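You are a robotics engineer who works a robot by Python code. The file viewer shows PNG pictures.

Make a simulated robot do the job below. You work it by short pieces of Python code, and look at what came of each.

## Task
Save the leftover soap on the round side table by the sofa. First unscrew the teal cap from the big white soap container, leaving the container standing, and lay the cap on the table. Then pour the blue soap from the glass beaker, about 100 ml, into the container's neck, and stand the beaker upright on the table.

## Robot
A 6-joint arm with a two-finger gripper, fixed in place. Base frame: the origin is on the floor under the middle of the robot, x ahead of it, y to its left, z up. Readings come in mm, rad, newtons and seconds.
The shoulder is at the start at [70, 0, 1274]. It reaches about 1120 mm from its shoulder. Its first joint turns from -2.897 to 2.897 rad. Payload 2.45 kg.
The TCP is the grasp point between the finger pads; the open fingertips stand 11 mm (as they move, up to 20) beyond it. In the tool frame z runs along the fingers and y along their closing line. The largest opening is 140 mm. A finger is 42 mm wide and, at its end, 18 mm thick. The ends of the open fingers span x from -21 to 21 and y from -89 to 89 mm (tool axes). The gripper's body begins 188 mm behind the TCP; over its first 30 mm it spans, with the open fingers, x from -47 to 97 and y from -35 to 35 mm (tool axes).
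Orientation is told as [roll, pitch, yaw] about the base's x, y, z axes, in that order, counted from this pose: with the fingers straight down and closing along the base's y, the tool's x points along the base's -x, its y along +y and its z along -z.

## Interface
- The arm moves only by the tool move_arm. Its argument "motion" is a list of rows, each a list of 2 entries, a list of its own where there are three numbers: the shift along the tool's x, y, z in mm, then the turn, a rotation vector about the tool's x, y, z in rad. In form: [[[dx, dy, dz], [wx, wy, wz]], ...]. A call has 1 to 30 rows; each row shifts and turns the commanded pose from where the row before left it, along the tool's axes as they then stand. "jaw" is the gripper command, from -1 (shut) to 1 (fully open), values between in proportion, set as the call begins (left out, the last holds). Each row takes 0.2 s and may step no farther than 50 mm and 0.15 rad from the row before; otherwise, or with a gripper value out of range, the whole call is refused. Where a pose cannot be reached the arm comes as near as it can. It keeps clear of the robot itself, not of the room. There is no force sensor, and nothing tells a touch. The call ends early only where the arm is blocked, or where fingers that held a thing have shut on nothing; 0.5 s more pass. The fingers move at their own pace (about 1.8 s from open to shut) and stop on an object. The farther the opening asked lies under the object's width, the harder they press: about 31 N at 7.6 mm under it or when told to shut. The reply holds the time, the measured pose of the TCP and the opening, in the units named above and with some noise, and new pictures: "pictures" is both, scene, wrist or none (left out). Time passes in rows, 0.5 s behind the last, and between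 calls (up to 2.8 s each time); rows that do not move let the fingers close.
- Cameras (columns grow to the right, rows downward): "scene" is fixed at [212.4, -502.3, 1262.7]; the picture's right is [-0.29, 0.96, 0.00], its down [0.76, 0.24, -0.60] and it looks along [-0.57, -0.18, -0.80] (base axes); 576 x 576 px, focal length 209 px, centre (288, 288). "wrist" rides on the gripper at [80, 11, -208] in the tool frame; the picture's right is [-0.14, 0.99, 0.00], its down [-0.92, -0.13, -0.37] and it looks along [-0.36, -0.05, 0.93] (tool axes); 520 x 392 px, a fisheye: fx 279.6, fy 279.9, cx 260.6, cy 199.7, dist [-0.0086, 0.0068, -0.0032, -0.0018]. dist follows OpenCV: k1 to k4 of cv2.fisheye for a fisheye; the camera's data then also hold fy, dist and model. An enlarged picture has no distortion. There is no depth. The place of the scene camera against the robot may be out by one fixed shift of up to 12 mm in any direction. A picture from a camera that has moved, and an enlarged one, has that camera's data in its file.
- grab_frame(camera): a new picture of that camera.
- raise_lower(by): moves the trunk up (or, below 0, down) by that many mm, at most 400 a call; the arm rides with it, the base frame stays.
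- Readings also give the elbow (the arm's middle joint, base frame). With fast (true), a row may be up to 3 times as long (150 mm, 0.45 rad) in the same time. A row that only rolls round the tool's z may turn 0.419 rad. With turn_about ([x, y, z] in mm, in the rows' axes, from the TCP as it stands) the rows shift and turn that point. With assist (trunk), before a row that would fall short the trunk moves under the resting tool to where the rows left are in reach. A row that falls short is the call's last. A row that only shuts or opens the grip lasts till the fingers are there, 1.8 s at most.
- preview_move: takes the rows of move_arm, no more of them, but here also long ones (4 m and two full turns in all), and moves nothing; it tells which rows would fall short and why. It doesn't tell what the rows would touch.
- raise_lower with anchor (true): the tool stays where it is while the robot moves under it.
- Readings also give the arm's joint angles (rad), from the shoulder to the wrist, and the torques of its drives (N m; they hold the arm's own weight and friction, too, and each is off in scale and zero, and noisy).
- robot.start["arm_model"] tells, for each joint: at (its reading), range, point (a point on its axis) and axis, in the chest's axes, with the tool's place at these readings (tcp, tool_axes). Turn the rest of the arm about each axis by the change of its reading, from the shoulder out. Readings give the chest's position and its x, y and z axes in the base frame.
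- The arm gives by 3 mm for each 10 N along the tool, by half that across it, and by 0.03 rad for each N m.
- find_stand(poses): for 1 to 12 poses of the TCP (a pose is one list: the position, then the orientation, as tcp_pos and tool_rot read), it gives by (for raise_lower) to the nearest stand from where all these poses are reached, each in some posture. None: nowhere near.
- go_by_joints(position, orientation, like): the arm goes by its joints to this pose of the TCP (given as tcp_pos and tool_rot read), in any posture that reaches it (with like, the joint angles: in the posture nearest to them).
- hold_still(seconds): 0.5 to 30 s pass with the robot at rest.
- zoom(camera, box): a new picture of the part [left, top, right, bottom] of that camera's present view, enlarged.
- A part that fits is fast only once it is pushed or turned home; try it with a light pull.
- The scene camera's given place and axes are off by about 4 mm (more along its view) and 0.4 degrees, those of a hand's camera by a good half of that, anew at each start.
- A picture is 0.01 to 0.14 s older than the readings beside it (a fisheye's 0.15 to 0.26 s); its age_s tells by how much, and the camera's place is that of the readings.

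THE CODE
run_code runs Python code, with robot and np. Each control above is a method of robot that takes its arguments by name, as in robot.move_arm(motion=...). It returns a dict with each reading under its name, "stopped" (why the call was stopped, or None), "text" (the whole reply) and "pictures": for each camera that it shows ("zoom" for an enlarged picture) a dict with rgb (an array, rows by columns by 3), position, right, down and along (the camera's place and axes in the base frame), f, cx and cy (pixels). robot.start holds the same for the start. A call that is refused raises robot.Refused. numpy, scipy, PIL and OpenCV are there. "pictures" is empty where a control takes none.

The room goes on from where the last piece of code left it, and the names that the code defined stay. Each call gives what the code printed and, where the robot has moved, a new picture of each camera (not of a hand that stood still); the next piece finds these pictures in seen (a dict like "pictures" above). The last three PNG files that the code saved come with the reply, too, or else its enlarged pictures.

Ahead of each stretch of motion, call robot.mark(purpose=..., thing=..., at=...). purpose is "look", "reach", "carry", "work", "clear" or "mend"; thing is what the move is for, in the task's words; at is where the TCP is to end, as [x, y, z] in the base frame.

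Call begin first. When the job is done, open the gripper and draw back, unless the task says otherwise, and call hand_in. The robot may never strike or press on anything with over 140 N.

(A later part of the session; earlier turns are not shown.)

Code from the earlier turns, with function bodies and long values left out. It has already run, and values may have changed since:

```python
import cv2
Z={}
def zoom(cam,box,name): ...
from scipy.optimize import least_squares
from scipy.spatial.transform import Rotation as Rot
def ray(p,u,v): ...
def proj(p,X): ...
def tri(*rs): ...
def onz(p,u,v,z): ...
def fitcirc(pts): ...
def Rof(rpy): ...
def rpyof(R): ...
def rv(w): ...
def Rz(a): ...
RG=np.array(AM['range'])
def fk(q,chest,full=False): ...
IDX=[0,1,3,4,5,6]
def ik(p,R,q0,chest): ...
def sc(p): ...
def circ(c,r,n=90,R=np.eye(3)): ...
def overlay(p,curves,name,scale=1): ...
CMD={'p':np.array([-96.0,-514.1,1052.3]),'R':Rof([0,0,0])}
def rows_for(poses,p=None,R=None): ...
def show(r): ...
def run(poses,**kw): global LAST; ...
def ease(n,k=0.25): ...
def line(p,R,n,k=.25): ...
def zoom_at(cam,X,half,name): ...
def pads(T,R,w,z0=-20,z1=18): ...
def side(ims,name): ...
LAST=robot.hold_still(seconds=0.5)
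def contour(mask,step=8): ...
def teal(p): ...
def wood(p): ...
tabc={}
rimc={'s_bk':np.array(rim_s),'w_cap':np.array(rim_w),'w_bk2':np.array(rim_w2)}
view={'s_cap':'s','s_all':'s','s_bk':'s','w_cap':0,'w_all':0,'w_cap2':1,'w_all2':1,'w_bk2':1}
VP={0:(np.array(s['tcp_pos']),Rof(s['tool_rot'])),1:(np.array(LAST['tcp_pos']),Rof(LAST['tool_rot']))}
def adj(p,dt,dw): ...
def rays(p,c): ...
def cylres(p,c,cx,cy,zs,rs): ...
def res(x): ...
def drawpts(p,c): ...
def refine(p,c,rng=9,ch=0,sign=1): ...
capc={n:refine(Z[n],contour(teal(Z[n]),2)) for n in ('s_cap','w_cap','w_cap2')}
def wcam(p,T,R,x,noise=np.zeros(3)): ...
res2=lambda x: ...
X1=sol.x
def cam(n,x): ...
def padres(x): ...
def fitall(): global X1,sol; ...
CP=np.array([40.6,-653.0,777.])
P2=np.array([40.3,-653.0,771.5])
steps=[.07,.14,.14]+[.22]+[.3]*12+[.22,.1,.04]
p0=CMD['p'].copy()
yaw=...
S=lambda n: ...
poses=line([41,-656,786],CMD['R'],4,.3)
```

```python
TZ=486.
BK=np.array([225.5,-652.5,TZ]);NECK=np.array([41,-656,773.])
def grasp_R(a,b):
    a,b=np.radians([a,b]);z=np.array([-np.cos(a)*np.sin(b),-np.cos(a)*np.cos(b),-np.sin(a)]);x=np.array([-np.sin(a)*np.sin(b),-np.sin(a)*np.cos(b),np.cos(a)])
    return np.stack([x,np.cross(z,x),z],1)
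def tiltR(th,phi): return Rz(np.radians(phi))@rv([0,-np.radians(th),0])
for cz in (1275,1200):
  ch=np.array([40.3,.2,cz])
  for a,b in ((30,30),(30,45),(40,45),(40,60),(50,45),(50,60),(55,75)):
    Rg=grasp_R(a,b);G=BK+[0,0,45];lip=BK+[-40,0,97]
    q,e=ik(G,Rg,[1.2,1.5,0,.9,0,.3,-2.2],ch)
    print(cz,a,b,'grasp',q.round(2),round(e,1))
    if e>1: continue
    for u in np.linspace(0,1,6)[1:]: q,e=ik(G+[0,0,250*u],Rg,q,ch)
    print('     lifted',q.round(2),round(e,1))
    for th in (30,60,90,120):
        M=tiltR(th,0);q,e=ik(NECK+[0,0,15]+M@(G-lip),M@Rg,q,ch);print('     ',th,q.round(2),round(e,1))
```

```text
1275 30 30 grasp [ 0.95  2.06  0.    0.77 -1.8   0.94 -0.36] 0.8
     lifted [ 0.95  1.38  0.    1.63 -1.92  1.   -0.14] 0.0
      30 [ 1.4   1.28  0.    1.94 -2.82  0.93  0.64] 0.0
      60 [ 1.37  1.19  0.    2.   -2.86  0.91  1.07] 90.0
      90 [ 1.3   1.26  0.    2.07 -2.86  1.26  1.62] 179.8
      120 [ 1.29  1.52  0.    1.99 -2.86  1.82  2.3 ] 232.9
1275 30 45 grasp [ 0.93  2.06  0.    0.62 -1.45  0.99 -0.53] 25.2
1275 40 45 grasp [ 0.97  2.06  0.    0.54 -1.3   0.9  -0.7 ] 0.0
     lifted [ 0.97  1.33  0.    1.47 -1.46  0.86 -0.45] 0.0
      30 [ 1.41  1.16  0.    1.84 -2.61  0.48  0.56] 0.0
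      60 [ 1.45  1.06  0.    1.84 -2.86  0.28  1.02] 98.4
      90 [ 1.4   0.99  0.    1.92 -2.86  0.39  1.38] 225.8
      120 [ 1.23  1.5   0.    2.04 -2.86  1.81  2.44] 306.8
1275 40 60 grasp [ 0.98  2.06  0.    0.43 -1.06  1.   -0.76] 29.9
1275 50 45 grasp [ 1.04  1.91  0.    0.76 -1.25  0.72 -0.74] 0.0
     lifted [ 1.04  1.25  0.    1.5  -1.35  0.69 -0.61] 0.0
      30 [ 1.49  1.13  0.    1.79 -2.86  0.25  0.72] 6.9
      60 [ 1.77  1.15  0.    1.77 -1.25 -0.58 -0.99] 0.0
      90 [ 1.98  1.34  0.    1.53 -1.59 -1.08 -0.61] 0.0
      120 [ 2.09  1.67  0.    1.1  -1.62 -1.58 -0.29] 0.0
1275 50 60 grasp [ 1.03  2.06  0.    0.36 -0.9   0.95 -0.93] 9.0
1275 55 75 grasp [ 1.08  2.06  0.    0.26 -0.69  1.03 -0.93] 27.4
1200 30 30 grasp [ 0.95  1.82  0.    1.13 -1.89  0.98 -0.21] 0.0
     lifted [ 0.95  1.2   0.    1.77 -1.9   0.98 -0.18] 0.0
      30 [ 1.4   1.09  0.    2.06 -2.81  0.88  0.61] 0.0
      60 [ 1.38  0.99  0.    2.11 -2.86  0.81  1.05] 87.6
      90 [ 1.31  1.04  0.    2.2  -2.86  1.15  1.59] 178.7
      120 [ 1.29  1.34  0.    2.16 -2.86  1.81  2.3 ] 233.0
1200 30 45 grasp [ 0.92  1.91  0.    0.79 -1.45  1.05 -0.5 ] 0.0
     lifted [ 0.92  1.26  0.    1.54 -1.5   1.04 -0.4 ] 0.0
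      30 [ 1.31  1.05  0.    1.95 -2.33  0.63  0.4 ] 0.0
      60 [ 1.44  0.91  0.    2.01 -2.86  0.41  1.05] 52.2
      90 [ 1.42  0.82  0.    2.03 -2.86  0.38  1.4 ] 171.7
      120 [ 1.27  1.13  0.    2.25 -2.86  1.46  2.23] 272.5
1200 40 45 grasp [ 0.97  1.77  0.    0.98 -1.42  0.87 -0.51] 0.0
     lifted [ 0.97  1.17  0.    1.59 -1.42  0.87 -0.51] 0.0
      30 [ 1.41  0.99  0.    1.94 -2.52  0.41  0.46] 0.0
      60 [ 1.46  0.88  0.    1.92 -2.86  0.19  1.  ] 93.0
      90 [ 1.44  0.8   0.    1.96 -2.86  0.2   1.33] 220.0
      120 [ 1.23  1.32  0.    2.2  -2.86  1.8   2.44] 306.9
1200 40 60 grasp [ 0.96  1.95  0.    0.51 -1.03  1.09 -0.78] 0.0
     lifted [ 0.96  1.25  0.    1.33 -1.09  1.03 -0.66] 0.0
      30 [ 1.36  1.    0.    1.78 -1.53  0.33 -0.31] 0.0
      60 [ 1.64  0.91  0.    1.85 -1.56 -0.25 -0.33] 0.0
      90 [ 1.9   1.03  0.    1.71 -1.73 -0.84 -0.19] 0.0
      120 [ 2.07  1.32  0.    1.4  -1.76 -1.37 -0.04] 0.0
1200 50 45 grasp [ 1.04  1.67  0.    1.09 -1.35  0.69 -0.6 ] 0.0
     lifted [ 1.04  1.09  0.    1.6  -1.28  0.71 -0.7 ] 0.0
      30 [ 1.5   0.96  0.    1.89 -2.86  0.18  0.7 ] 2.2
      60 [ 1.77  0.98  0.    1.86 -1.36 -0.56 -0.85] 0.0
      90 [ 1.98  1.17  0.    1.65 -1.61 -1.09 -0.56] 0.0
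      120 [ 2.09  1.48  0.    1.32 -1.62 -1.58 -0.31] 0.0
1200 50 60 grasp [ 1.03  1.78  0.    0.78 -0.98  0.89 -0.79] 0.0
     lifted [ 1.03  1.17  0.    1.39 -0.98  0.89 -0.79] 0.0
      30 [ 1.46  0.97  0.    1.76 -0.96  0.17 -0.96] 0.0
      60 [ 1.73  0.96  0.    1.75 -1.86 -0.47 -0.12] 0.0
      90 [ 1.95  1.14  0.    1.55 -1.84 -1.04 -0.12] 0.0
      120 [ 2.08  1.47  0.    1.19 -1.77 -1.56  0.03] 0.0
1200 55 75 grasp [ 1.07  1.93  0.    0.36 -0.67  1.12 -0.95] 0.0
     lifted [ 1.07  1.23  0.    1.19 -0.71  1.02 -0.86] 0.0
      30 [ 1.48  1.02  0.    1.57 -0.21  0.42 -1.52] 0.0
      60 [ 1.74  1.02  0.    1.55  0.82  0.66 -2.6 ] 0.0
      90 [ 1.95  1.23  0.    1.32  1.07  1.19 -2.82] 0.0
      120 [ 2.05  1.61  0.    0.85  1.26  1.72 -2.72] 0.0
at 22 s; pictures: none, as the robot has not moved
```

```python
C=lambda n:cam(n,X1)
for nm,a,b in (('root-y',(189,384),(87,128)),('root+y',(262,406),(81,247)),('corner+y',(437,455),(125,449))):
    print(nm,tri(ray(C('s_cap'),*a),ray(C('w_cap2'),*b)))
print('corner+y',tri(ray(C('w_cap'),427,175),ray(C('w_cap2'),125,449)))
print('corner-y',tri(ray(C('w_cap'),24,228),ray(C('s_cap'),63,338)))
print('handle knee',tri(ray(C('w_cap'),255,335),ray(C('s_all'),246,218),ray(C('w_all3'),220,368)))
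def path_ok(a,b,phi,cz,h,branch,verbose=False):
    ch=np.array([40.3,.2,cz]);Rg=grasp_R(a,b);G=BK+[0,0,h];lip=BK+[-40,0,97]
    q,e=ik(G,Rg,[1.1,1.8,0,1,-1.3,.9,-.6] if branch=='A' else [1.1,1.8,0,1.2,.6,-1,-2.9],ch)
    if e>.5: return None
    Q=[q]
    for u in (.33,.66,1):
        q,e=ik(G+[0,0,250*u],Rz(np.radians(phi*u))@Rg,q,ch);Q.append(q)
        if e>.5: return None
    for th in range(10,121,10):
        M=tiltR(th,phi);u=min(1,th/50);L=(lip+[0,0,250])*(1-u)+(NECK+[0,0,15])*u
        q,e=ik(L+M@(G-lip),M@Rg,q,ch);Q.append(q)
        if e>.5: return None
    return np.array(Q)
for br,cands in (('B',[(a,b) for a in (10,20,30) for b in (-10,0,10,20)]),('A',[(a,b) for a in (30,40,50) for b in (45,60,70)])):
  for a,b in cands:
    for phi in ((0,) if br=='B' else (-30,-15)):
        Q=path_ok(a,b,phi,1195,38 if br=='B' else 48,br)
        if Q is None: print(br,a,b,phi,'no');continue
        mg=np.minimum(Q-RG[:,0],RG[:,1]-Q)[:,IDX].min(0)
        print(br,a,b,phi,'minq6',abs(Q[:,5]).min().round(2),'margin',mg.round(2),'travel',abs(np.diff(Q,axis=0)).sum().round(1),Q[0].round(2),Q[-1].round(2))
```

```text
root-y (array([  74.766, -665.821,  729.942]), [1.3, 1.3])
root+y (array([  74.771, -641.037,  730.405]), [1.4, 1.4])
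corner+y (array([  65.756, -586.521,  706.344]), [0.2, 0.2])
corner+y (array([  66.012, -588.672,  711.628]), [0.5, 0.5])
corner-y (array([  66.861, -716.579,  712.354]), [0.3, 0.3])
handle knee (array([ 117.627, -654.347,  708.671]), [1.1, 0.7, 1.3])
B 10 -10 0 no
B 10 0 0 no
B 10 10 0 no
B 10 20 0 no
B 20 -10 0 no
B 20 0 0 no
B 20 10 0 no
B 20 20 0 no
B 30 -10 0 no
B 30 0 0 no
B 30 10 0 no
B 30 20 0 no
A 30 45 -30 no
A 30 45 -15 no
A 30 60 -30 no
A 30 60 -15 no
A 30 70 -30 no
A 30 70 -15 no
A 40 45 -30 no
A 40 45 -15 no
A 40 60 -30 no
A 40 60 -15 minq6 0.07 margin [0.8  0.15 0.55 1.41 0.73 2.24] travel 8.1 [ 0.96  1.91  0.    0.58 -1.05  1.08 -0.76] [ 2.06  1.24  0.    1.67 -1.46 -1.28 -0.23]
A 40 70 -30 no
A 40 70 -15 no
A 50 45 -30 no
A 50 45 -15 no
A 50 60 -30 no
A 50 60 -15 minq6 0.16 margin [0.78 0.31 0.75 0.94 0.55 1.76] travel 11.7 [ 1.03  1.75  0.    0.82 -0.99  0.88 -0.78] [ 2.08  1.37  0.    1.5  -1.52 -1.45 -0.18]
A 50 70 -30 no
A 50 70 -15 no
at 22 s; pictures: none, as the robot has not moved
```

```python
from scipy.interpolate import splprep,splev,BSpline
def bspline(ctrl,n,k=.2,deg=3):
    c=np.array(ctrl,float);m=len(c);deg=min(deg,m-1);t=np.r_[[0]*deg,np.linspace(0,1,m-deg+1),[1]*deg]
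    P=BSpline(t,c,deg)(np.linspace(0,1,600));L=np.r_[0,np.cumsum(np.linalg.norm(np.diff(P[:,:3],axis=0),axis=1))]
    u=ease(n,k);return np.stack([np.interp(u*L[-1],L,P[:,i]) for i in range(c.shape[1])],1),u
SCAM=np.array([215,-510,1268.])
def segd(p,a,b):
    u=np.clip((p-a)@(b-a)/((b-a)@(b-a)),0,1);return np.linalg.norm(p-a-u*(b-a))
def trace(poses,q,ch,every=2):
    out=[]
    for i,(p,R) in enumerate(poses):
        q,e=ik(p,R,q,ch);pts=fk(q,ch,True)[2];d=min(segd(SCAM,pts[3],pts[5]),segd(SCAM,pts[4],pts[5]),segd(SCAM,pts[1],pts[3]));out.append(q)
        if i%every==0 or i==len(poses)-1: print(i,p.round(0),q.round(2),'err',round(e,1),'cam',round(d))
    return np.array(out)
for n,a,b in (('s_cap',(63,338),(437,455)),('s_cap10',(61,428),(460,364))):
    A,B=onz(S(n),*a,710),onz(S(n),*b,710);print(n,np.degrees(np.arctan2(*(B-A)[[1,0]])),(A+B)/2,np.linalg.norm(B-A))
CAPP=np.array([150,-482,517.])
p0=CMD['p']
P,u=bspline([p0,p0+[0,0,25],p0+[0,0,52],[100,-560,835],[150,-482,800],[150,-482,650],CAPP],22,.28)
y0=rpyof(CMD['R'])[2]
poses=[(p,Rof([0,0,y0+(0.3-y0)*np.clip((v-.05)/.6,0,1)])) for p,v in zip(P,u)]
trace(poses,LAST['joint angles'],np.array(LAST['chest position']),1)
rows=rows_for(poses);print(max(np.linalg.norm(r_[0]) for r_ in rows),max(np.linalg.norm(r_[1]) for r_ in rows))
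print(robot.preview_move(motion=rows)['text'])
```

```text
s_cap 89.88659092606618 [  66.391 -651.511  710.   ] 131.21844085026459
s_cap10 115.98113419187578 [  64.959 -646.305  710.   ] 129.81536154916986
0 [  41. -656.  789.] [ 1.61  1.18  0.    1.34 -0.    0.63 -2.94] err 0.0 cam 168
1 [  41. -656.  796.] [ 1.61  1.16  0.    1.35 -0.    0.63 -2.94] err 0.0 cam 168
2 [  41. -655.  809.] [ 1.61  1.14  0.    1.36 -0.    0.64 -2.94] err 0.0 cam 168
3 [  45. -649.  825.] [ 1.61  1.09  0.    1.41 -0.    0.64 -2.88] err 0.0 cam 166
4 [  57. -630.  833.] [ 1.59  1.05  0.    1.49 -0.    0.6  -2.79] err 0.0 cam 157
5 [  72. -606.  835.] [ 1.57  1.01  0.    1.59 -0.    0.55 -2.67] err 0.0 cam 144
6 [  88. -579.  833.] [ 1.54  0.97  0.    1.69 -0.    0.48 -2.53] err 0.0 cam 129
7 [ 105. -553.  827.] [ 1.51  0.95  0.    1.77 -0.    0.42 -2.39] err 0.0 cam 114
8 [ 121. -528.  816.] [ 1.47  0.95  0.    1.84 -0.    0.35 -2.25] err 0.0 cam 102
9 [ 134. -507.  796.] [ 1.44  0.98  0.    1.88 -0.    0.28 -2.11] err 0.0 cam 97
10 [ 142. -495.  768.] [ 1.42  1.03  0.    1.89 -0.    0.22 -1.98] err 0.0 cam 95
11 [ 146. -488.  737.] [ 1.41  1.1   0.    1.87 -0.    0.17 -1.86] err 0.0 cam 94
12 [ 148. -485.  705.] [ 1.41  1.17  0.    1.83 -0.    0.14 -1.75] err 0.0 cam 93
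13 [ 149. -484.  674.] [ 1.41  1.24  0.    1.78 -0.    0.11 -1.71] err 0.0 cam 91
14 [ 150. -483.  642.] [ 1.41  1.32  0.    1.73 -0.    0.1  -1.71] err 0.0 cam 98
15 [ 150. -482.  610.] [ 1.4   1.39  0.    1.66 -0.    0.09 -1.7 ] err 0.0 cam 115
16 [ 150. -482.  582.] [ 1.4   1.46  0.    1.6  -0.    0.08 -1.7 ] err 0.0 cam 121
17 [ 150. -482.  558.] [ 1.4   1.51  0.    1.55 -0.    0.08 -1.7 ] err 0.0 cam 125
18 [ 150. -482.  540.] [ 1.4   1.56  0.    1.5  -0.    0.09 -1.7 ] err 0.0 cam 129
19 [ 150. -482.  527.] [ 1.4   1.59  0.    1.46 -0.    0.09 -1.7 ] err 0.0 cam 134
20 [ 150. -482.  520.] [ 1.4   1.61  0.    1.44 -0.    0.09 -1.7 ] err 0.0 cam 137
21 [ 150. -482.  517.] [ 1.4   1.62  0.    1.43 -0.    0.09 -1.7 ] err 0.0 cam 138
31.819117328846964 0.108347
every row is in reach
at 22 s; pictures: scene, wrist
```

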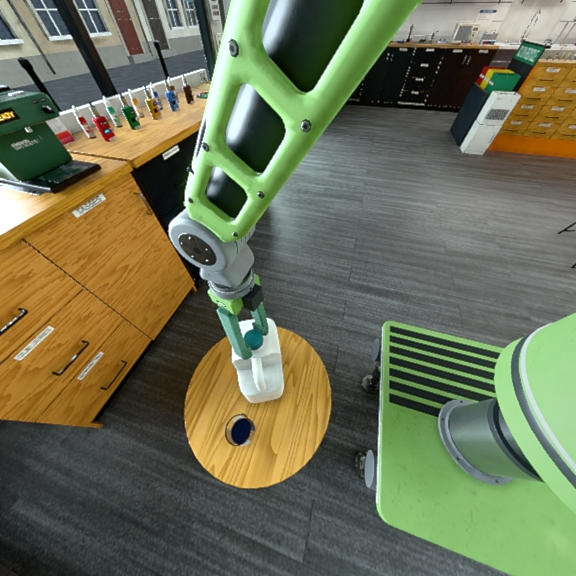

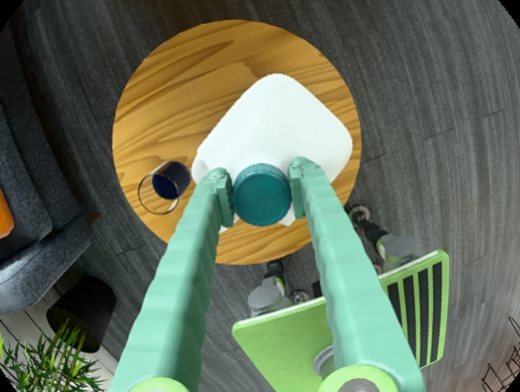

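```python
robot.mark(purpose='carry',thing='teal cap',at=[128,-482,509])
poses=line([41,-656,822],CMD['R'],4,.3)
r=run(poses)
zoom('wrist',[190,120,330,260],'w_cap11');zoom('scene',[225,310,295,380],'s_cap11');
```

```text
stopped None t 22.7 tcp [40.7, -655.4, 822.3] rot [-0.003, 0.002, 1.324] grip 46.9
 q [1.616, 1.112, 0.0, 1.377, 0.003, 0.651, -2.943] tau [0.21, -22.16, 0.69, -6.08, -0.03, 0.14, -0.02] chest [39.0, 0.4, 1274.2]
 err [-0.3  0.6  0.3] [-0.003 -0.002 -0.006]
at 23 s; pictures: scene, wrist, 081_zoom.png, 082_zoom.png
```

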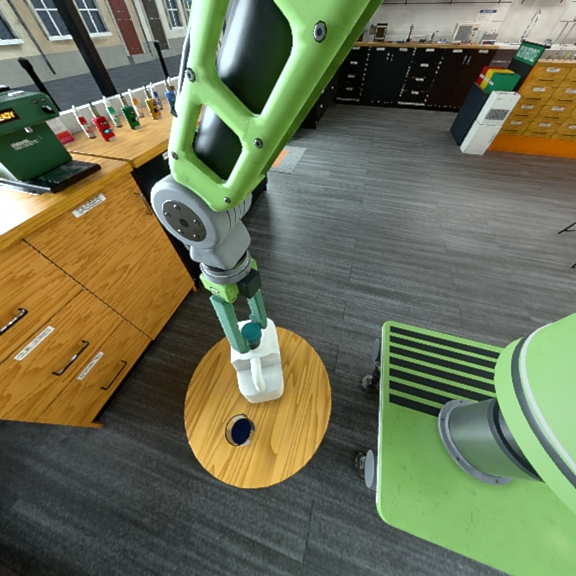

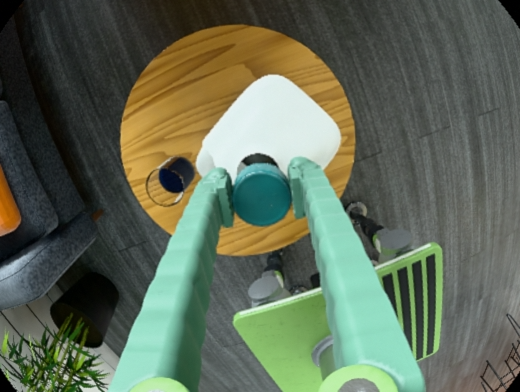

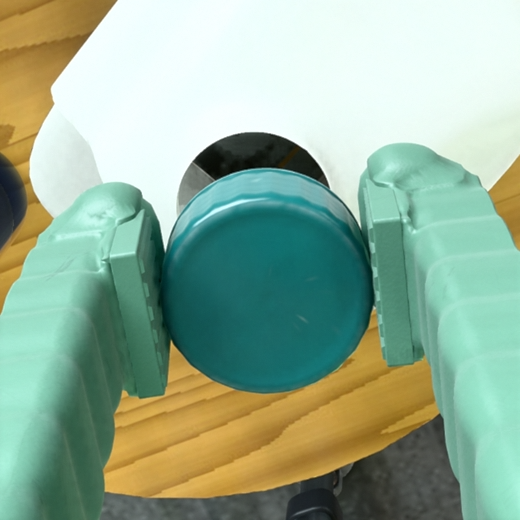

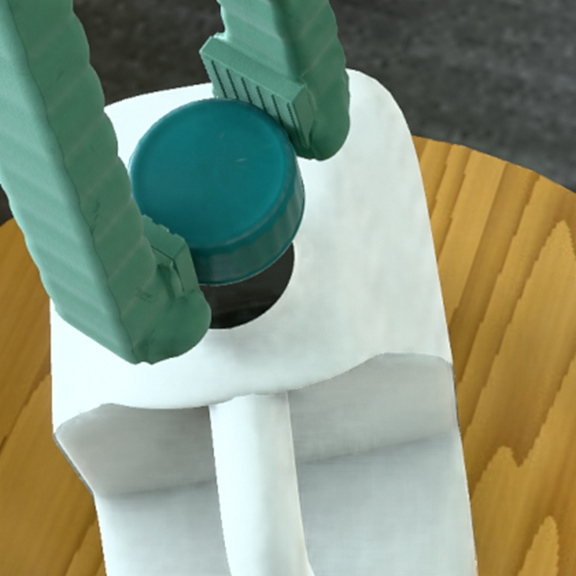

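```python
VP[3]=(np.array(LAST['tcp_pos']),Rof(LAST['tool_rot']))
CAPP=np.array([128,-482,598.])
p0=CMD['p']
P,u=bspline([p0,[70,-598,828],[128,-482,815],[128,-482,700],CAPP],14,.28)
y0=rpyof(CMD['R'])[2]
poses=[(p,Rof([0,0,y0+(0.2-y0)*v])) for p,v in zip(P,np.r_[ease(11,.25),1,1,1])]
rows=rows_for(poses);print(max(np.linalg.norm(r_[0]) for r_ in rows),max(np.linalg.norm(r_[1]) for r_ in rows))
trace(poses,LAST['joint angles'],np.array(LAST['chest position']),1)
r=run(poses)
print(r['trunk travel left (down, up)'])
if not r['stopped']:
    by=-80
    LAST=robot.raise_lower(by=by);CMD['p']=CMD['p']+[0,0,by];show(LAST);print(LAST['text'])
zoom('wrist',[130,60,390,320],'w_t1');zoom('scene',[225,310,295,380],'s_neck');zoom('scene',[170,305,350,495],'s_all12');
```

```text
36.55996142638858 0.1365934
0 [  43. -652.  822.] [ 1.61  1.11  0.    1.39 -0.    0.65 -2.92] err 0.0 cam 168
1 [  49. -639.  823.] [ 1.6   1.08  0.    1.45 -0.    0.61 -2.83] err 0.0 cam 163
2 [  60. -619.  824.] [ 1.59  1.05  0.    1.53 -0.    0.56 -2.69] err 0.0 cam 154
3 [  74. -589.  822.] [ 1.56  1.01  0.    1.64 -0.    0.49 -2.53] err 0.0 cam 141
4 [  90. -557.  816.] [ 1.53  0.98  0.    1.75 -0.    0.41 -2.37] err 0.0 cam 127
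5 [ 106. -527.  803.] [ 1.5   0.98  0.    1.84 -0.    0.33 -2.2 ] err 0.0 cam 117
6 [ 118. -503.  779.] [ 1.47  1.01  0.    1.89 -0.    0.24 -2.03] err 0.0 cam 112
7 [ 124. -490.  745.] [ 1.46  1.08  0.    1.88 -0.    0.18 -1.88] err 0.0 cam 110
8 [ 127. -485.  709.] [ 1.45  1.16  0.    1.85 -0.    0.13 -1.75] err 0.0 cam 108
9 [ 128. -483.  673.] [ 1.45  1.24  0.    1.79 -0.    0.1  -1.67] err 0.0 cam 107
10 [ 128. -482.  640.] [ 1.45  1.32  0.    1.74 -0.    0.09 -1.65] err 0.0 cam 113
11 [ 128. -482.  617.] [ 1.45  1.37  0.    1.69 -0.    0.08 -1.65] err 0.0 cam 124
12 [ 128. -482.  603.] [ 1.45  1.41  0.    1.66 -0.    0.08 -1.65] err 0.0 cam 129
13 [ 128. -482.  598.] [ 1.45  1.42  0.    1.65 -0.    0.08 -1.65] err 0.0 cam 130
stopped None t 25.8 tcp [126.2, -482.8, 595.8] rot [0.0, -0.001, 0.203] grip 46.9
 q [1.456, 1.422, 0.0, 1.642, 0.024, 0.077, -1.682] tau [0.15, -20.17, 0.58, -0.04, -0.08, 0.02, -0.01] chest [39.0, 0.3, 1274.3]
 err [-1.8 -0.8 -2.2] [ 0.    -0.001  0.003]
[-84.0, 146.0]
stopped None t 27.2 tcp [126.4, -482.8, 520.0] rot [0.0, -0.001, 0.203] grip 46.9
 q [1.456, 1.415, 0.0, 1.651, 0.021, 0.075, -1.679] tau [0.03, -17.1, 0.51, -0.47, -0.15, -0.32, 0.08] chest [40.2, 0.5, 1194.7]
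 err [-1.6 -0.8  2. ] [ 0.    -0.001  0.003]
t: 27.2
tcp_pos: [126.4, -482.8, 520.0]
tool_rot: [0.0, -0.001, 0.203]
grip_width: 46.9
joint angles: [1.456, 1.415, 0.0, 1.651, 0.021, 0.075, -1.679]
joint torques: [0.03, -17.1, 0.51, -0.47, -0.15, -0.32, 0.08]
elbow: [117.7, -416.9, 1219.9]
trunk travel left (down, up): [-4.0, 226.0]
chest position: [40.2, 0.5, 1194.7]
chest axes: [[1.0, 0.0, 0.0001], [0.0, 1.0, -0.0004], [-0.0001, 0.0004, 1.0]]
at 27 s; pictures: scene, wrist, 086_zoom.png, 087_zoom.png, 088_zoom.png
```

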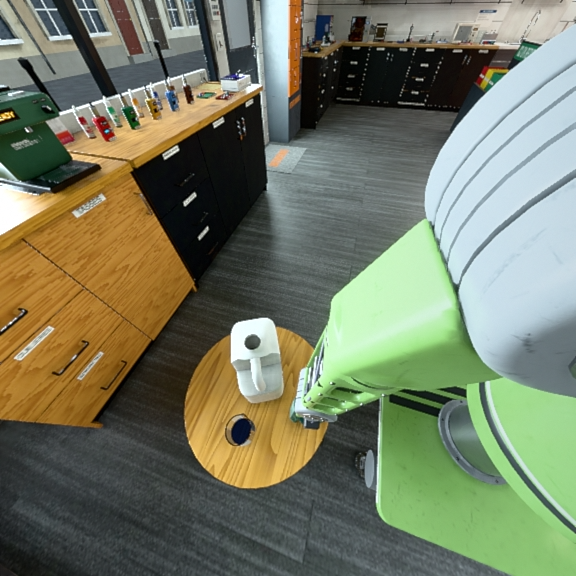

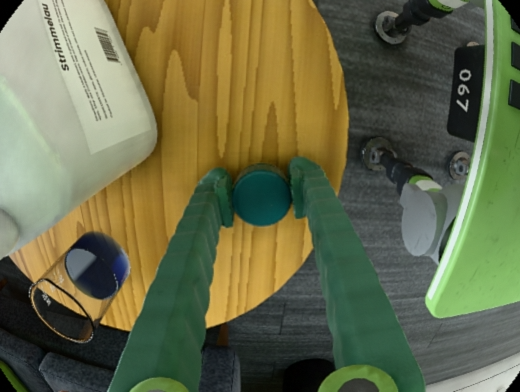

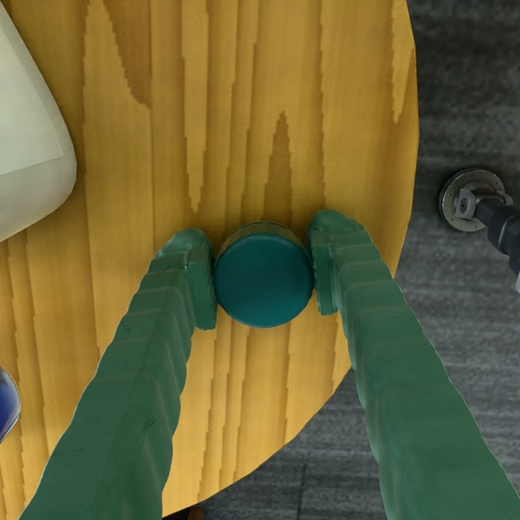

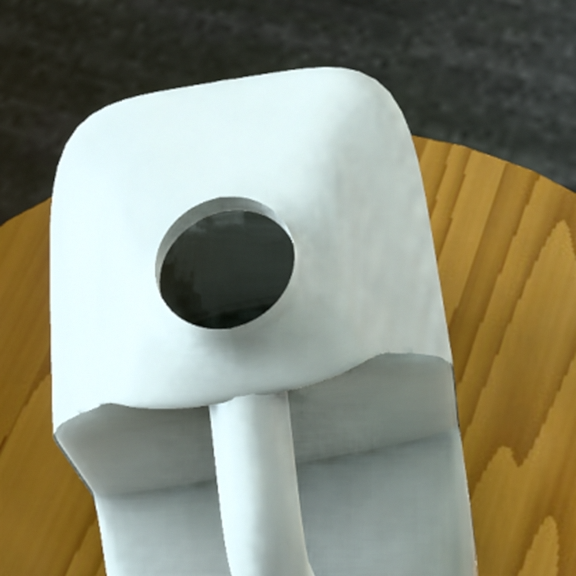

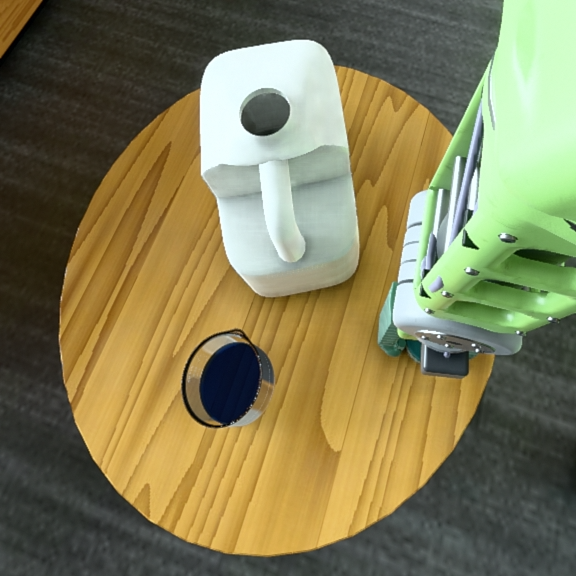

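```python
def best_pose(r):
    pf=fk(np.array(r['joint angles']),np.array(r['chest position']))[0]
    return (pf+np.array(r['tcp_pos']))/2,Rof(r['tool_rot'])
VP[4]=best_pose(LAST);print(VP[4][0],VP[4][1].T@(Z['w_t1']['position']-VP[4][0]))
zoom('wrist',[15,220,145,350],'w_bk4')
Z['w_full4']=robot.grab_frame(camera='wrist')['pictures']['wrist']
def ortho(p,z,x0=-160,x1=360,y0=-910,y1=-390,st=.6):
    xs,ys=np.meshgrid(np.arange(x0,x1,st),np.arange(y0,y1,st));uv=proj(p,np.c_[xs.ravel(),ys.ravel(),np.full(xs.size,z)])-.5
    return cv2.remap(p['rgb'],uv[:,0].reshape(xs.shape).astype('f4'),uv[:,1].reshape(xs.shape).astype('f4'),cv2.INTER_CUBIC)
sift=cv2.SIFT_create(contrastThreshold=.01)
def match(p,q,z=486):
    ks=[]
    for c in (p,q):
        o=ortho(c,z);m=cv2.erode(((o[...,0].astype(int)-o[...,2])>55).astype('u1'),np.ones((15,15)))
        g=cv2.createCLAHE(3,(8,8)).apply(cv2.GaussianBlur(o[...,1],(0,0),1.2));ks.append(sift.detectAndCompute(g,m))
    A=np.array([k.pt for k in ks[0][0]]);B=np.array([k.pt for k in ks[1][0]]);out=[]
    for i,a in enumerate(A):
        j=np.where(np.linalg.norm(B-a,axis=1)<25)[0]
        if not len(j): continue
        d=np.linalg.norm(ks[1][1][j]-ks[0][1][i],axis=1)
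        if d.min()<170: out.append(np.r_[a,B[j[d.argmin()]]])
    out=np.array(out)*.6+[-160,-910,-160,-910]
    M,inl=cv2.estimateAffinePartial2D(out[:,:2].copy(),out[:,2:].copy(),ransacReprojThreshold=1.5)
    return out[inl.ravel()>0],np.hypot(M[0,0],M[1,0])
pc=wcam(Z['w_t1'],*VP[4],X1)
for n in ('s_all','w_all','w_all3'):
    o,scl=match(pc,C(n));d1=pc['position'][2]-486;d2=C(n)['position'][2]-486
    print(n,len(o),scl,(o[:,2:]-o[:,:2]).mean(0),'z',486+(1-scl)/(1/d1-scl/d2))
cs=[(circ([225.5,-652.5,583],36.2),'red'),(circ([225.5,-652.5,486],33.5),'yellow')]
overlay(wcam(Z['w_bk4'],*VP[4],X1),cs,'o.png',2)
```

```text
[ 126.36  -482.674  519.882] [  80.174   12.537 -208.498]
s_all 68 0.9618562691973118 [6.408 2.158] z 499.0742170250192
w_all 63 0.9616590675992132 [5.681 1.722] z 499.221903459867
w_all3 14 0.9551205928334618 [5.518 0.203] z 506.0718748818933
at 27 s; pictures: o.png
```

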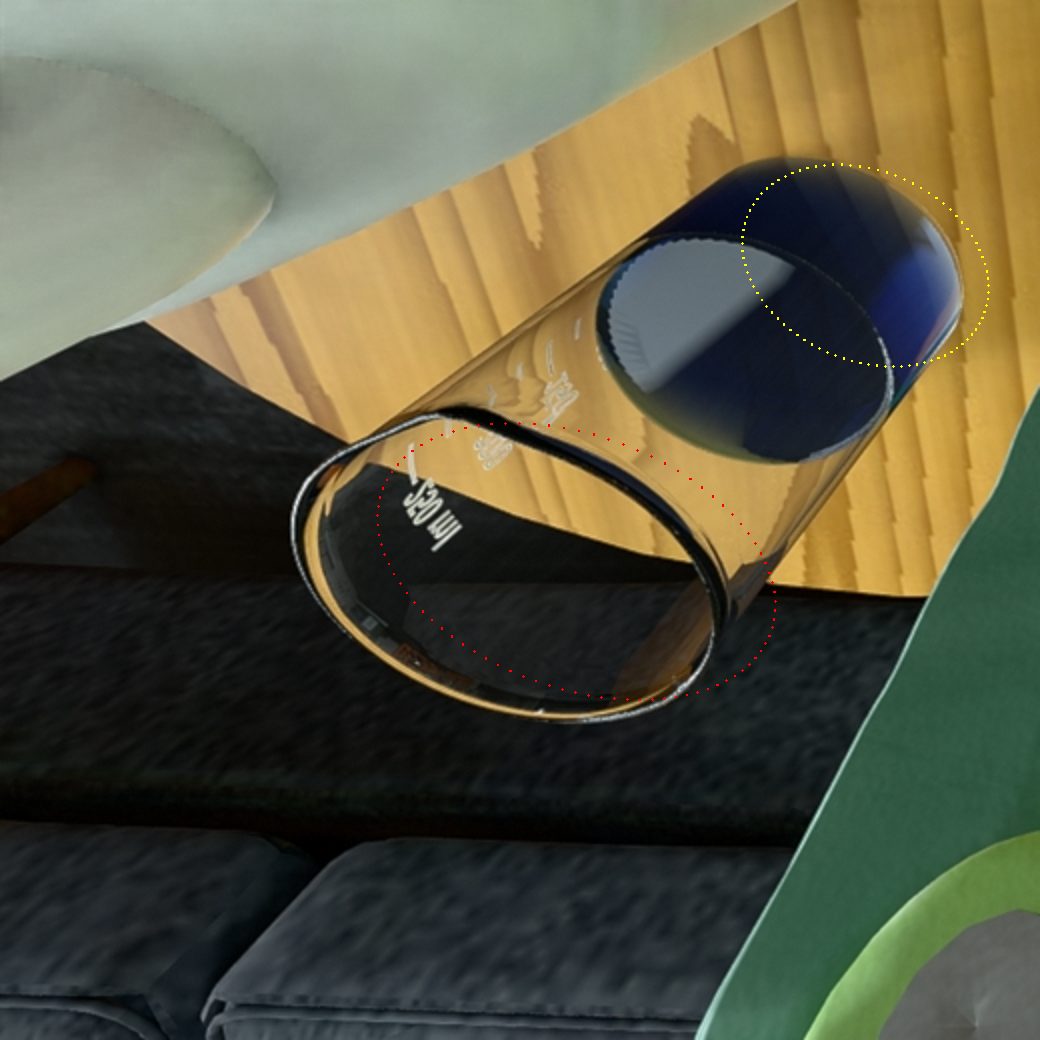

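```python
view.update({'w_t1':4,'w_bk4':4,'w_full4':4})
VP[2]=(np.array([40,-651.4,781.]),VP[2][1]);VP[1]=(np.array([37.4,-651.8,835.6]),VP[1][1])
rimc['w_bk3']=np.array([(126,275),(143,222),(180,192),(220,183),(275,196),(322,236),(325,375),(258,405),(195,387),(147,340)])
rimc['w_bk4']=np.array([(291,530),(312,470),(560,438),(650,492),(712,560),(728,620),(690,695),(575,723),(450,699),(345,630)])/2
MT=[]
for a,b in (('w_t1','s_all'),('w_t1','w_all'),('w_t1','w_all3'),('w_all','s_all'),('w_all2','s_all'),('w_all3','s_all'),('w_all2','w_all'),('w_all3','w_all')):
    pa,pb=[(adj(Z[n],X1[0:3],X1[3:6]/1000) if view[n]=='s' else wcam(Z[n],*VP[view[n]],X1)) for n in (a,b)]
    o,_=match(pa,pb);zz=np.full(len(o),486.)
    MT.append((a,b,proj(pa,np.c_[o[:,:2],zz]),proj(pb,np.c_[o[:,2:],zz])));print(a,b,len(o))
VI={0:0,1:1,2:2,4:3}
def cam2(n,x,useF):
    v=view[n]
    if v=='s':
        q=adj(Z[n],x[0:3],x[3:6]/1000);q['f']=q['f']*(1+useF*x[12]/100);return q
    k=31+6*VI[v];q=wcam(Z[n],VP[v][0]+x[k:k+3],VP[v][1],x,x[k+3:k+6]);q['f']=q['f']*(1+useF*x[13]/100);return q
def onzs(p,c,z):
    d=rays(p,c);return p['position']+d*((z-p['position'][2])/d[:,2])[:,None]
def res3(x,useF,parts=False):
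    o={'sp':x[0:3]/8,'sr':x[3:6]/7,'wp':x[6:9]/2.5,'wr':x[9:12]/4,'f':x[12:18]/2,'n':(x[31:].reshape(-1,6)/[1,1,1,1.5,1.5,1.5]).ravel()}
    c=x[18:23];t=x[23:27];b=x[27:31];CC={n:cam2(n,x,useF) for n in view}
    for n,pts in capc.items(): o['cap'+n]=(cylres(CC[n],pts,c[0],c[1],np.linspace(c[2],c[2]-c[4],12),[c[3]]*12)/.4*np.sqrt(8/len(pts)))
    for n,pts in tabc.items(): o['tab'+n]=(cylres(CC[n],pts,t[0],t[1],[t[2]],[t[3]])/1.5*np.sqrt(8/len(pts)))
    for n,pts in rimc.items(): o['rim'+n]=(cylres(CC[n],pts,b[0],b[1],[b[2]],[b[3]])/.6)
    for a,b_,ua,ub in MT: o[a+b_]=((onzs(CC[a],ua,t[2])-onzs(CC[b_],ub,t[2]))[:,:2].ravel()/.7*np.sqrt(min(1,25/len(ua))))
    return o if parts else np.concatenate(list(o.values()))
xx=np.r_[X1[:31],np.zeros(24)];xx[12:18]=0
SOL={}
for useF in (0,1):
    sol=least_squares(res3,xx,args=(useF,));X=sol.x;SOL[useF]=X;sd=np.sqrt(np.diag(np.linalg.inv(sol.jac.T@sol.jac)))
    print('useF',useF,sol.cost)
    for nm,sl in [('scene',slice(0,6)),('wrist',slice(6,12)),('f',slice(12,14)),('cap',slice(18,23)),('table',slice(23,27)),('rim',slice(27,31))]: print(nm,X[sl],sd[sl])
    print(X[31:].reshape(-1,6));print({k:round(float((v**2).sum()),1) for k,v in res3(X,useF,True).items()})
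```

```text
w_t1 s_all 68
w_t1 w_all 64
w_t1 w_all3 13
w_all s_all 334
w_all2 s_all 271
w_all3 s_all 271
w_all2 w_all 163
w_all3 w_all 153
useF 0 108.03123341357137
scene [ 2.239 -7.568  2.419 -5.46   2.    -2.746] [1.16  1.089 2.525 1.106 1.344 3.058]
wrist [-4.04  -1.275  0.252 -1.872 -0.994  0.006] [0.84  0.825 2.387 0.989 1.069 3.002]
f [-0.  0.] [2. 2.]
cap [  40.022 -650.482  783.741   23.438   20.482] [0.736 0.729 2.566 0.147 0.95 ]
table [  99.583 -650.264  498.709  240.261] [0.874 0.868 2.76  0.649]
rim [ 220.419 -650.068  592.732   35.471] [0.835 0.83  2.663 0.125]
[[ 0.105 -0.583 -0.734 -0.812  0.199  0.318]
 [ 0.557  0.856 -1.211 -0.877 -0.513 -1.117]
 [-0.787 -0.443  2.5    2.368 -1.208  0.874]
 [ 0.091  0.289 -0.593  2.734  1.726 -0.054]]
{'sp': 1.1, 'sr': 0.8, 'wp': 2.9, 'wr': 0.3, 'f': 0.0, 'n': 20.4, 'caps_cap': 1.2, 'capw_cap': 2.0, 'capw_cap2': 1.6, 'capw_cap3': 2.7, 'tabs_all': 0.7, 'tabw_all': 3.1, 'tabw_all2': 0.6, 'tabw_all3': 1.4, 'rims_bk': 2.4, 'rimw_cap': 4.3, 'rimw_bk2': 15.0, 'rimw_bk3': 12.4, 'rimw_bk4': 36.4, 'w_t1s_all': 14.5, 'w_t1w_all': 12.3, 'w_t1w_all3': 2.6, 'w_alls_all': 17.2, 'w_all2s_all': 14.1, 'w_all3s_all': 15.2, 'w_all2w_all': 17.1, 'w_all3w_all': 14.0}
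useF 1 107.92286601408749
scene [ 2.461 -7.359  3.08  -5.549  1.644 -2.692] [1.314 1.225 3.483 1.14  1.546 3.082]
wrist [-4.048 -1.26   0.316 -1.809 -1.014 -0.002] [0.889 0.831 2.399 1.021 1.105 3.016]
f [ 0.118 -0.019] [0.253 0.32 ]
cap [  40.02  -650.485  783.716   23.441   20.488] [0.752 0.736 2.633 0.148 0.957]
table [  99.647 -650.28   498.649  240.307] [0.885 0.887 2.78  0.964]
rim [ 220.487 -650.082  592.688   35.48 ] [0.914 0.856 2.668 0.159]
[[ 0.077 -0.584 -0.766 -0.764  0.101  0.325]
 [ 0.551  0.854 -1.202 -0.927 -0.577 -1.15 ]
 [-0.788 -0.446  2.506  2.308 -1.276  0.843]
 [ 0.123  0.29  -0.586  2.793  1.698  0.003]]
{'sp': 1.1, 'sr': 0.8, 'wp': 2.9, 'wr': 0.3, 'f': 0.0, 'n': 20.5, 'caps_cap': 1.2, 'capw_cap': 2.0, 'capw_cap2': 1.6, 'capw_cap3': 2.7, 'tabs_all': 0.8, 'tabw_all': 3.1, 'tabw_all2': 0.6, 'tabw_all3': 1.4, 'rims_bk': 2.2, 'rimw_cap': 4.3, 'rimw_bk2': 14.8, 'rimw_bk3': 12.4, 'rimw_bk4': 36.4, 'w_t1s_all': 14.5, 'w_t1w_all': 12.3, 'w_t1w_all3': 2.5, 'w_alls_all': 17.4, 'w_all2s_all': 14.0, 'w_all3s_all': 15.1, 'w_all2w_all': 17.0, 'w_all3w_all': 14.0}
at 27 s; pictures: none, as the robot has not moved
```

```python
sol=least_squares(lambda x:np.r_[res3(x,0),(x[25]-500.2)/.7],SOL[0]);X2=sol.x
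print(X2[:12],X2[18:31])
S=lambda n:adj(Z[n],X2[0:3],X2[3:6]/1000)
C=lambda n:cam2(n,X2,0)
nk_s=np.array([(155,270),(165,235),(195,206),(232,196),(270,208),(294,250),(286,288),(255,318),(215,329),(175,315)])
nk_w=np.array([(178,205),(186,173),(213,143),(255,132),(298,145),(325,175)])
pw=wcam(Z['w_cap11'],*VP[3],X2)
r_=least_squares(lambda c:np.r_[cylres(S('s_neck'),nk_s,c[0],c[1],[c[2]],[c[3]]),cylres(pw,nk_w,c[0],c[1],[c[2]],[c[3]])],[41,-656,770,20]);print('neck',r_.x,r_.fun)
for z in (764,768,772,776): print(z,np.array(fitcirc(onzs(S('s_neck'),nk_s,z))),np.array(fitcirc(onzs(pw,nk_w,z))))
print('spout',tri(ray(C('s_bk'),301,137),ray(C('w_cap'),347,329),ray(C('w_bk3'),360,293),ray(C('w_bk4'),226,204)))
print(onz(C('s_bk'),300,136,593.5))
B0=np.array([X2[27],X2[28],500.])
cs=[(circ(X2[27:30],X2[30]),'red'),(circ(B0+[0,0,3],33.5),'yellow'),(circ(B0+[0,0,33],32.5),'cyan')]
side([overlay(C('w_bk4'),cs,None),overlay(C('s_bk'),cs,None),overlay(C('w_bk3'),cs,None)],'o.png')
for nm,a,b in (('root-y',(189,384),(87,128)),('root+y',(262,406),(81,247)),('corner+y',(437,455),(125,449))):
    print(nm,tri(ray(C('s_cap'),*a),ray(C('w_cap2'),*b)))
print('handle knee',tri(ray(C('w_cap'),255,335),ray(C('s_all'),246,218),ray(C('w_all3'),220,368)))
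for n,a,b,z in (('s_cap',(63,338),(437,455),718),('s_neck',(54,432),(452,366),718),('s_cap',(189,384),(262,406),740),('s_neck',(209,405),(288,393),740)):
    A,B=onz(S(n),*a,z),onz(S(n),*b,z);print(n,np.degrees(np.arctan2(*(B-A)[[1,0]])),(A+B)/2,np.linalg.norm(B-A))
```

```text
[ 2.169 -7.606  3.371 -5.45   2.006 -2.76  -4.109 -1.31  -0.804 -1.859
 -1.033  0.016] [  40.045 -650.433  784.966   23.425   20.47    99.574 -650.208  500.11
  240.12   220.34  -650.017  594.07    35.451]
neck [  43.122 -656.988  772.867   20.874] [ 0.072 -0.037  0.004  0.11  -0.041 -0.104  0.008 -0.181  0.184  0.398
 -0.2   -0.228 -0.013 -0.123 -0.038  0.19 ]
764 [  40.139 -659.716   21.291    0.131] [  44.04  -654.487   21.588    0.078]
768 [  41.528 -658.523   21.122    0.13 ] [  43.564 -655.56    21.265    0.077]
772 [  42.918 -657.329   20.952    0.129] [  43.087 -656.633   20.941    0.075]
776 [  44.308 -656.136   20.782    0.128] [  42.611 -657.706   20.617    0.074]
spout (array([ 182.226, -650.739,  592.659]), [1.0, 2.0, 1.5, 0.3])
[ 181.207 -651.472  593.5  ]
root-y (array([  73.166, -662.464,  740.867]), [1.4, 1.4])
root+y (array([  73.093, -638.504,  740.925]), [1.6, 1.6])
corner+y (array([  64.101, -585.693,  716.642]), [0.7, 0.7])
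handle knee (array([ 114.408, -651.195,  719.46 ]), [1.2, 0.7, 1.3])
s_cap 90.00282270210552 [  63.824 -649.357  718.   ] 128.40425386464497
s_neck 116.4443078894138 [  63.975 -646.163  718.   ] 126.56143486442343
s_cap 90.60360848173666 [  71.629 -649.865  740.   ] 24.02248434441772
s_neck 115.64542309996634 [  70.708 -642.589  740.   ] 24.083077959686456
at 27 s; pictures: o.png
```

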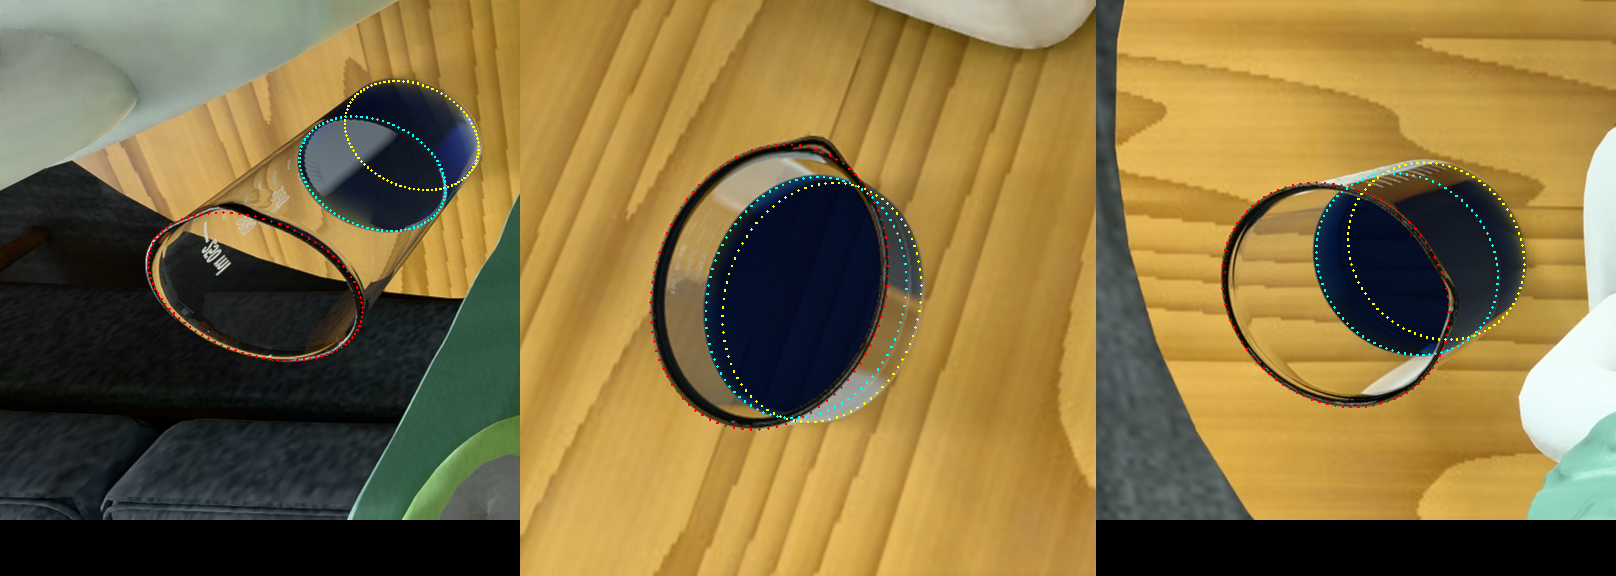

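```python
TZ=500.;BK=np.array([220.3,-650,TZ]);NECK=np.array([43,-657,773.]);LIPB=np.array([-39,-.7,93.]);GH=48
ch=np.array(LAST['chest position'])
for a,b in ((40,55),(40,60),(45,55),(45,60),(45,65)):
    Rg=grasp_R(a,b);G=BK+[0,0,GH]
    qg,e=ik(G,Rg,[1,1.8,0,.8,-1.1,1,-.7],ch);ql,e2=ik(G+[-20,0,200],Rg,qg,ch)
    print(a,b,qg.round(2),round(e,1),ql.round(2))
    for phi in (-10,0,10,20):
        o=[];q=np.array([1.95,1.1,0,1.6,-1.7,-1,-.2])
        for th in (120,90,62,52):
            M=tiltR(th,phi);q,e=ik(NECK+[5,0,18]+M@([0,0,GH]-LIPB),M@Rg,q,ch);o.append(q[[0,4,5,6]].round(2))
        print('    ',phi,*o)
```

```text
40 55 [ 0.97  1.77  0.    0.87 -1.19  0.97 -0.62] 0.0 [ 0.99  1.26  0.    1.44 -1.26  0.94 -0.56]
     -10 [ 2.06 -1.48 -1.32 -0.3 ] [ 1.88 -1.34 -0.8  -0.48] [ 1.62 -0.95 -0.27 -0.81] [ 1.53 -0.19 -0.11 -1.54]
     0 [ 2.07 -1.68 -1.37 -0.16] [ 1.91 -1.61 -0.85 -0.36] [ 1.67 -1.29 -0.33 -0.67] [ 1.57 -0.83 -0.16 -1.11]
     10 [ 2.06 -1.85 -1.47 -0.03] [ 1.93 -1.85 -0.94 -0.27] [ 1.71 -1.58 -0.41 -0.58] [ 1.62 -1.23 -0.23 -0.92]
     20 [ 2.04 -1.99 -1.61  0.09] [ 1.94 -2.04 -1.05 -0.21] [ 1.75 -1.82 -0.49 -0.53] [ 1.67 -1.53 -0.3  -0.83]
40 60 [ 0.97  1.83  0.    0.72 -1.08  1.05 -0.7 ] 0.0 [ 1.    1.29  0.    1.36 -1.15  0.99 -0.61]
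     -10 [ 2.06 -1.56 -1.3  -0.17] [ 1.87 -1.48 -0.76 -0.28] [ 1.62 -1.39 -0.21 -0.31] [ 1.52 -2.28 -0.01  0.6 ]
     0 [ 2.06 -1.75 -1.37 -0.03] [ 1.9  -1.74 -0.84 -0.18] [ 1.66 -1.63 -0.29 -0.26] [ 1.56 -1.61 -0.09 -0.27]
     10 [ 2.05 -1.92 -1.49  0.09] [ 1.91 -1.95 -0.94 -0.11] [ 1.69 -1.84 -0.38 -0.25] [ 1.6  -1.71 -0.18 -0.37]
     20 [ 2.03 -2.04 -1.64  0.2 ] [ 1.92 -2.13 -1.06 -0.06] [ 1.73 -2.01 -0.47 -0.26] [ 1.64 -1.85 -0.26 -0.43]
45 55 [ 1.    1.71  0.    0.95 -1.17  0.88 -0.65] 0.0 [ 1.03  1.22  0.    1.47 -1.21  0.86 -0.62]
     -10 [ 2.07 -1.52 -1.4  -0.27] [ 1.91 -1.44 -0.88 -0.42] [ 1.67 -1.24 -0.35 -0.57] [ 1.58 -1.04 -0.15 -0.76]
     0 [ 2.08 -1.7  -1.47 -0.13] [ 1.94 -1.69 -0.95 -0.31] [ 1.72 -1.53 -0.42 -0.48] [ 1.62 -1.38 -0.23 -0.61]
     10 [ 2.06 -1.86 -1.57  0.01] [ 1.95 -1.91 -1.04 -0.22] [ 1.75 -1.78 -0.5  -0.42] [ 1.66 -1.63 -0.31 -0.56]
     20 [ 2.04 -1.97 -1.72  0.15] [ 1.95 -2.09 -1.16 -0.16] [ 1.78 -1.99 -0.6  -0.39] [ 1.7  -1.85 -0.39 -0.54]
45 60 [ 1.    1.76  0.    0.83 -1.05  0.95 -0.71] 0.0 [ 1.03  1.24  0.    1.39 -1.1   0.91 -0.66]
     -10 [ 2.07 -1.59 -1.39 -0.14] [ 1.91 -1.55 -0.86 -0.24] [ 1.67 -1.55 -0.31 -0.19] [ 1.57 -1.84 -0.12  0.11]
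     0 [ 2.07 -1.77 -1.47 -0.01] [ 1.93 -1.79 -0.94 -0.15] [ 1.7  -1.78 -0.4  -0.16] [ 1.61 -1.86 -0.2  -0.06]
     10 [ 2.06 -1.91 -1.59  0.12] [ 1.94 -1.99 -1.05 -0.08] [ 1.73 -1.97 -0.49 -0.16] [ 1.64 -1.96 -0.29 -0.15]
     20 [ 2.03 -2.01 -1.75  0.27] [ 1.93 -2.16 -1.17 -0.03] [ 1.76 -2.13 -0.59 -0.18] [ 1.68 -2.08 -0.37 -0.23]
45 65 [ 1.    1.82  0.    0.67 -0.95  1.04 -0.77] 0.0 [ 1.03  1.27  0.    1.3  -1.01  0.98 -0.69]
     -10 [ 2.07 -1.66 -1.39 -0.02] [ 1.9  -1.67 -0.85 -0.06] [ 1.66 -1.9  -0.32  0.22] [ 1.57 -2.49 -0.18  0.83]
     0 [ 2.06 -1.83 -1.48  0.11] [ 1.92 -1.9  -0.94  0.02] [ 1.69 -2.03 -0.41  0.17] [ 1.6  -2.33 -0.24  0.48]
     10 [ 2.04 -1.96 -1.61  0.24] [ 1.92 -2.08 -1.06  0.07] [ 1.72 -2.16 -0.5   0.11] [ 1.63 -2.29 -0.31  0.25]
     20 [ 2.02 -2.05 -1.8   0.4 ] [ 1.91 -2.23 -1.19  0.1 ] [ 1.74 -2.28 -0.6   0.05] [ 1.66 -2.32 -0.38  0.09]
at 27 s; pictures: none, as the robot has not moved
```

```python
Rg=grasp_R(45,57);G=BK+[0,0,GH];zg=Rg[:,2]
pA=CMD['p']+[0,0,3];RA=CMD['R']
rel=[(pA,RA)]*3+[(pA+[0,0,d],RA) for d in (4,14,30)]
pB=rel[-1][0]
P,u=bspline([pB,pB+[25,-5,55],G-175*zg+[-20,0,-20],G-100*zg,G-50*zg,G],20,.3)
w=Rot.from_matrix(Rg@RA.T).as_rotvec();ur=np.r_[ease(12,.3),np.ones(8)]
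reach=[(p,rv(w*v)@RA) for p,v in zip(P,ur)]
trace(rel+reach,LAST['joint angles'],ch,1)
print([ (Rg.T@(p-G)).round(0).tolist() for p,_ in reach[9:]])
rows=rows_for(rel+reach);print(max(np.linalg.norm(r_[0]) for r_ in rows),max(np.linalg.norm(r_[1]) for r_ in rows))
print(robot.preview_move(motion=rows)['text'])
def finger_pts(wd):
    o=[]
    for z in np.r_[np.arange(19,-60,-5),np.arange(-60,-190,-15)]:
        yi=wd/2 if z>-22 else (wd/2+6)+(12-(wd/2+6))*(-z-22)/150
        for x in np.linspace(-21,21,7):
            for y in (yi,yi+10,yi+20):
                o+= [[x,y,z],[x,-y,z]]
    return np.array(o)
def d_beaker(X,B=BK):
    dr=np.hypot(X[:,0]-B[0],X[:,1]-B[1])-36;dz=X[:,2]-(B[2]+95)
    return np.where((dr<0)&(dz<0),np.maximum(dr,dz),np.hypot(np.maximum(dr,0),np.maximum(dz,0))).min()
F=finger_pts(108)
print([round(d_beaker(p+F@R.T)) for p,R in reach],[round((p+F@R.T)[:,2].min()) for p,R in reach])
```

```text
0 [ 128. -482.  521.] [ 1.45  1.41  0.    1.65 -0.    0.08 -1.65] err 0.0 cam 143
1 [ 128. -482.  521.] [ 1.45  1.41  0.    1.65 -0.    0.08 -1.65] err 0.0 cam 143
2 [ 128. -482.  521.] [ 1.45  1.41  0.    1.65 -0.    0.08 -1.65] err 0.0 cam 143
3 [ 128. -482.  525.] [ 1.45  1.4   0.    1.66 -0.    0.08 -1.65] err 0.0 cam 142
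4 [ 128. -482.  535.] [ 1.45  1.38  0.    1.68 -0.    0.08 -1.65] err 0.0 cam 140
5 [ 128. -482.  551.] [ 1.45  1.34  0.    1.72 -0.    0.08 -1.65] err 0.0 cam 139
6 [ 129. -482.  553.] [ 1.44  1.34  0.    1.72 -0.16  0.08 -1.49] err 0.0 cam 136
7 [ 132. -483.  558.] [ 1.41  1.32  0.    1.74 -0.65  0.08 -0.98] err 0.0 cam 129
8 [ 137. -485.  567.] [ 1.36  1.31  0.    1.76 -1.14  0.13 -0.47] err 0.0 cam 121
9 [ 146. -489.  578.] [ 1.28  1.29  0.    1.77 -1.35  0.21 -0.24] err 0.0 cam 117
10 [ 159. -495.  590.] [ 1.2   1.28  0.    1.77 -1.37  0.31 -0.19] err 0.0 cam 124
11 [ 176. -504.  602.] [ 1.12  1.28  0.    1.74 -1.32  0.41 -0.21] err 0.0 cam 141
12 [ 195. -516.  613.] [ 1.05  1.3   0.    1.68 -1.25  0.52 -0.26] err 0.0 cam 163
13 [ 215. -528.  621.] [ 0.98  1.33  0.    1.61 -1.21  0.63 -0.31] err 0.0 cam 188
14 [ 234. -542.  628.] [ 0.92  1.37  0.    1.52 -1.17  0.74 -0.36] err 0.0 cam 211
15 [ 254. -557.  633.] [ 0.88  1.41  0.    1.42 -1.13  0.82 -0.42] err 0.0 cam 228
16 [ 272. -573.  636.] [ 0.86  1.44  0.    1.32 -1.1   0.89 -0.49] err 0.0 cam 240
17 [ 286. -593.  634.] [ 0.86  1.49  0.    1.2  -1.06  0.93 -0.57] err 0.0 cam 246
18 [ 278. -610.  618.] [ 0.89  1.54  0.    1.12 -1.06  0.94 -0.6 ] err 0.0 cam 244
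19 [ 264. -621.  601.] [ 0.91  1.58  0.    1.08 -1.08  0.93 -0.62] err 0.0 cam 243
20 [ 251. -630.  585.] [ 0.94  1.63  0.    1.03 -1.09  0.92 -0.63] err 0.0 cam 244
21 [ 240. -637.  571.] [ 0.96  1.66  0.    0.99 -1.1   0.91 -0.64] err 0.0 cam 247
22 [ 231. -643.  561.] [ 0.98  1.69  0.    0.95 -1.11  0.91 -0.65] err 0.0 cam 251
23 [ 225. -647.  554.] [ 0.99  1.71  0.    0.92 -1.12  0.91 -0.66] err 0.0 cam 255
24 [ 222. -649.  549.] [ 1.    1.72  0.    0.91 -1.12  0.91 -0.67] err 0.0 cam 257
25 [ 220. -650.  548.] [ 1.    1.73  0.    0.9  -1.12  0.9  -0.67] err 0.0 cam 258
[[4.0, 60.0, -116.0], [2.0, 36.0, -123.0], [-0.0, 12.0, -121.0], [-0.0, 2.0, -100.0], [-0.0, 1.0, -75.0], [-0.0, 0.0, -52.0], [-0.0, 0.0, -33.0], [-0.0, 0.0, -19.0], [-0.0, 0.0, -8.0], [-0.0, 0.0, -2.0], [-0.0, -0.0, -0.0]]
24.892745657244543 0.10261283073811969
every row is in reach
[74, 71, 68, 62, 56, 41, 26, 22, 28, 38, 47, 53, 39, 24, 19, 18, 18, 18, 18, 18] [533, 538, 544, 553, 563, 574, 584, 592, 599, 604, 608, 605, 590, 572, 556, 543, 533, 526, 521, 520]
at 27 s; pictures: scene, wrist
```

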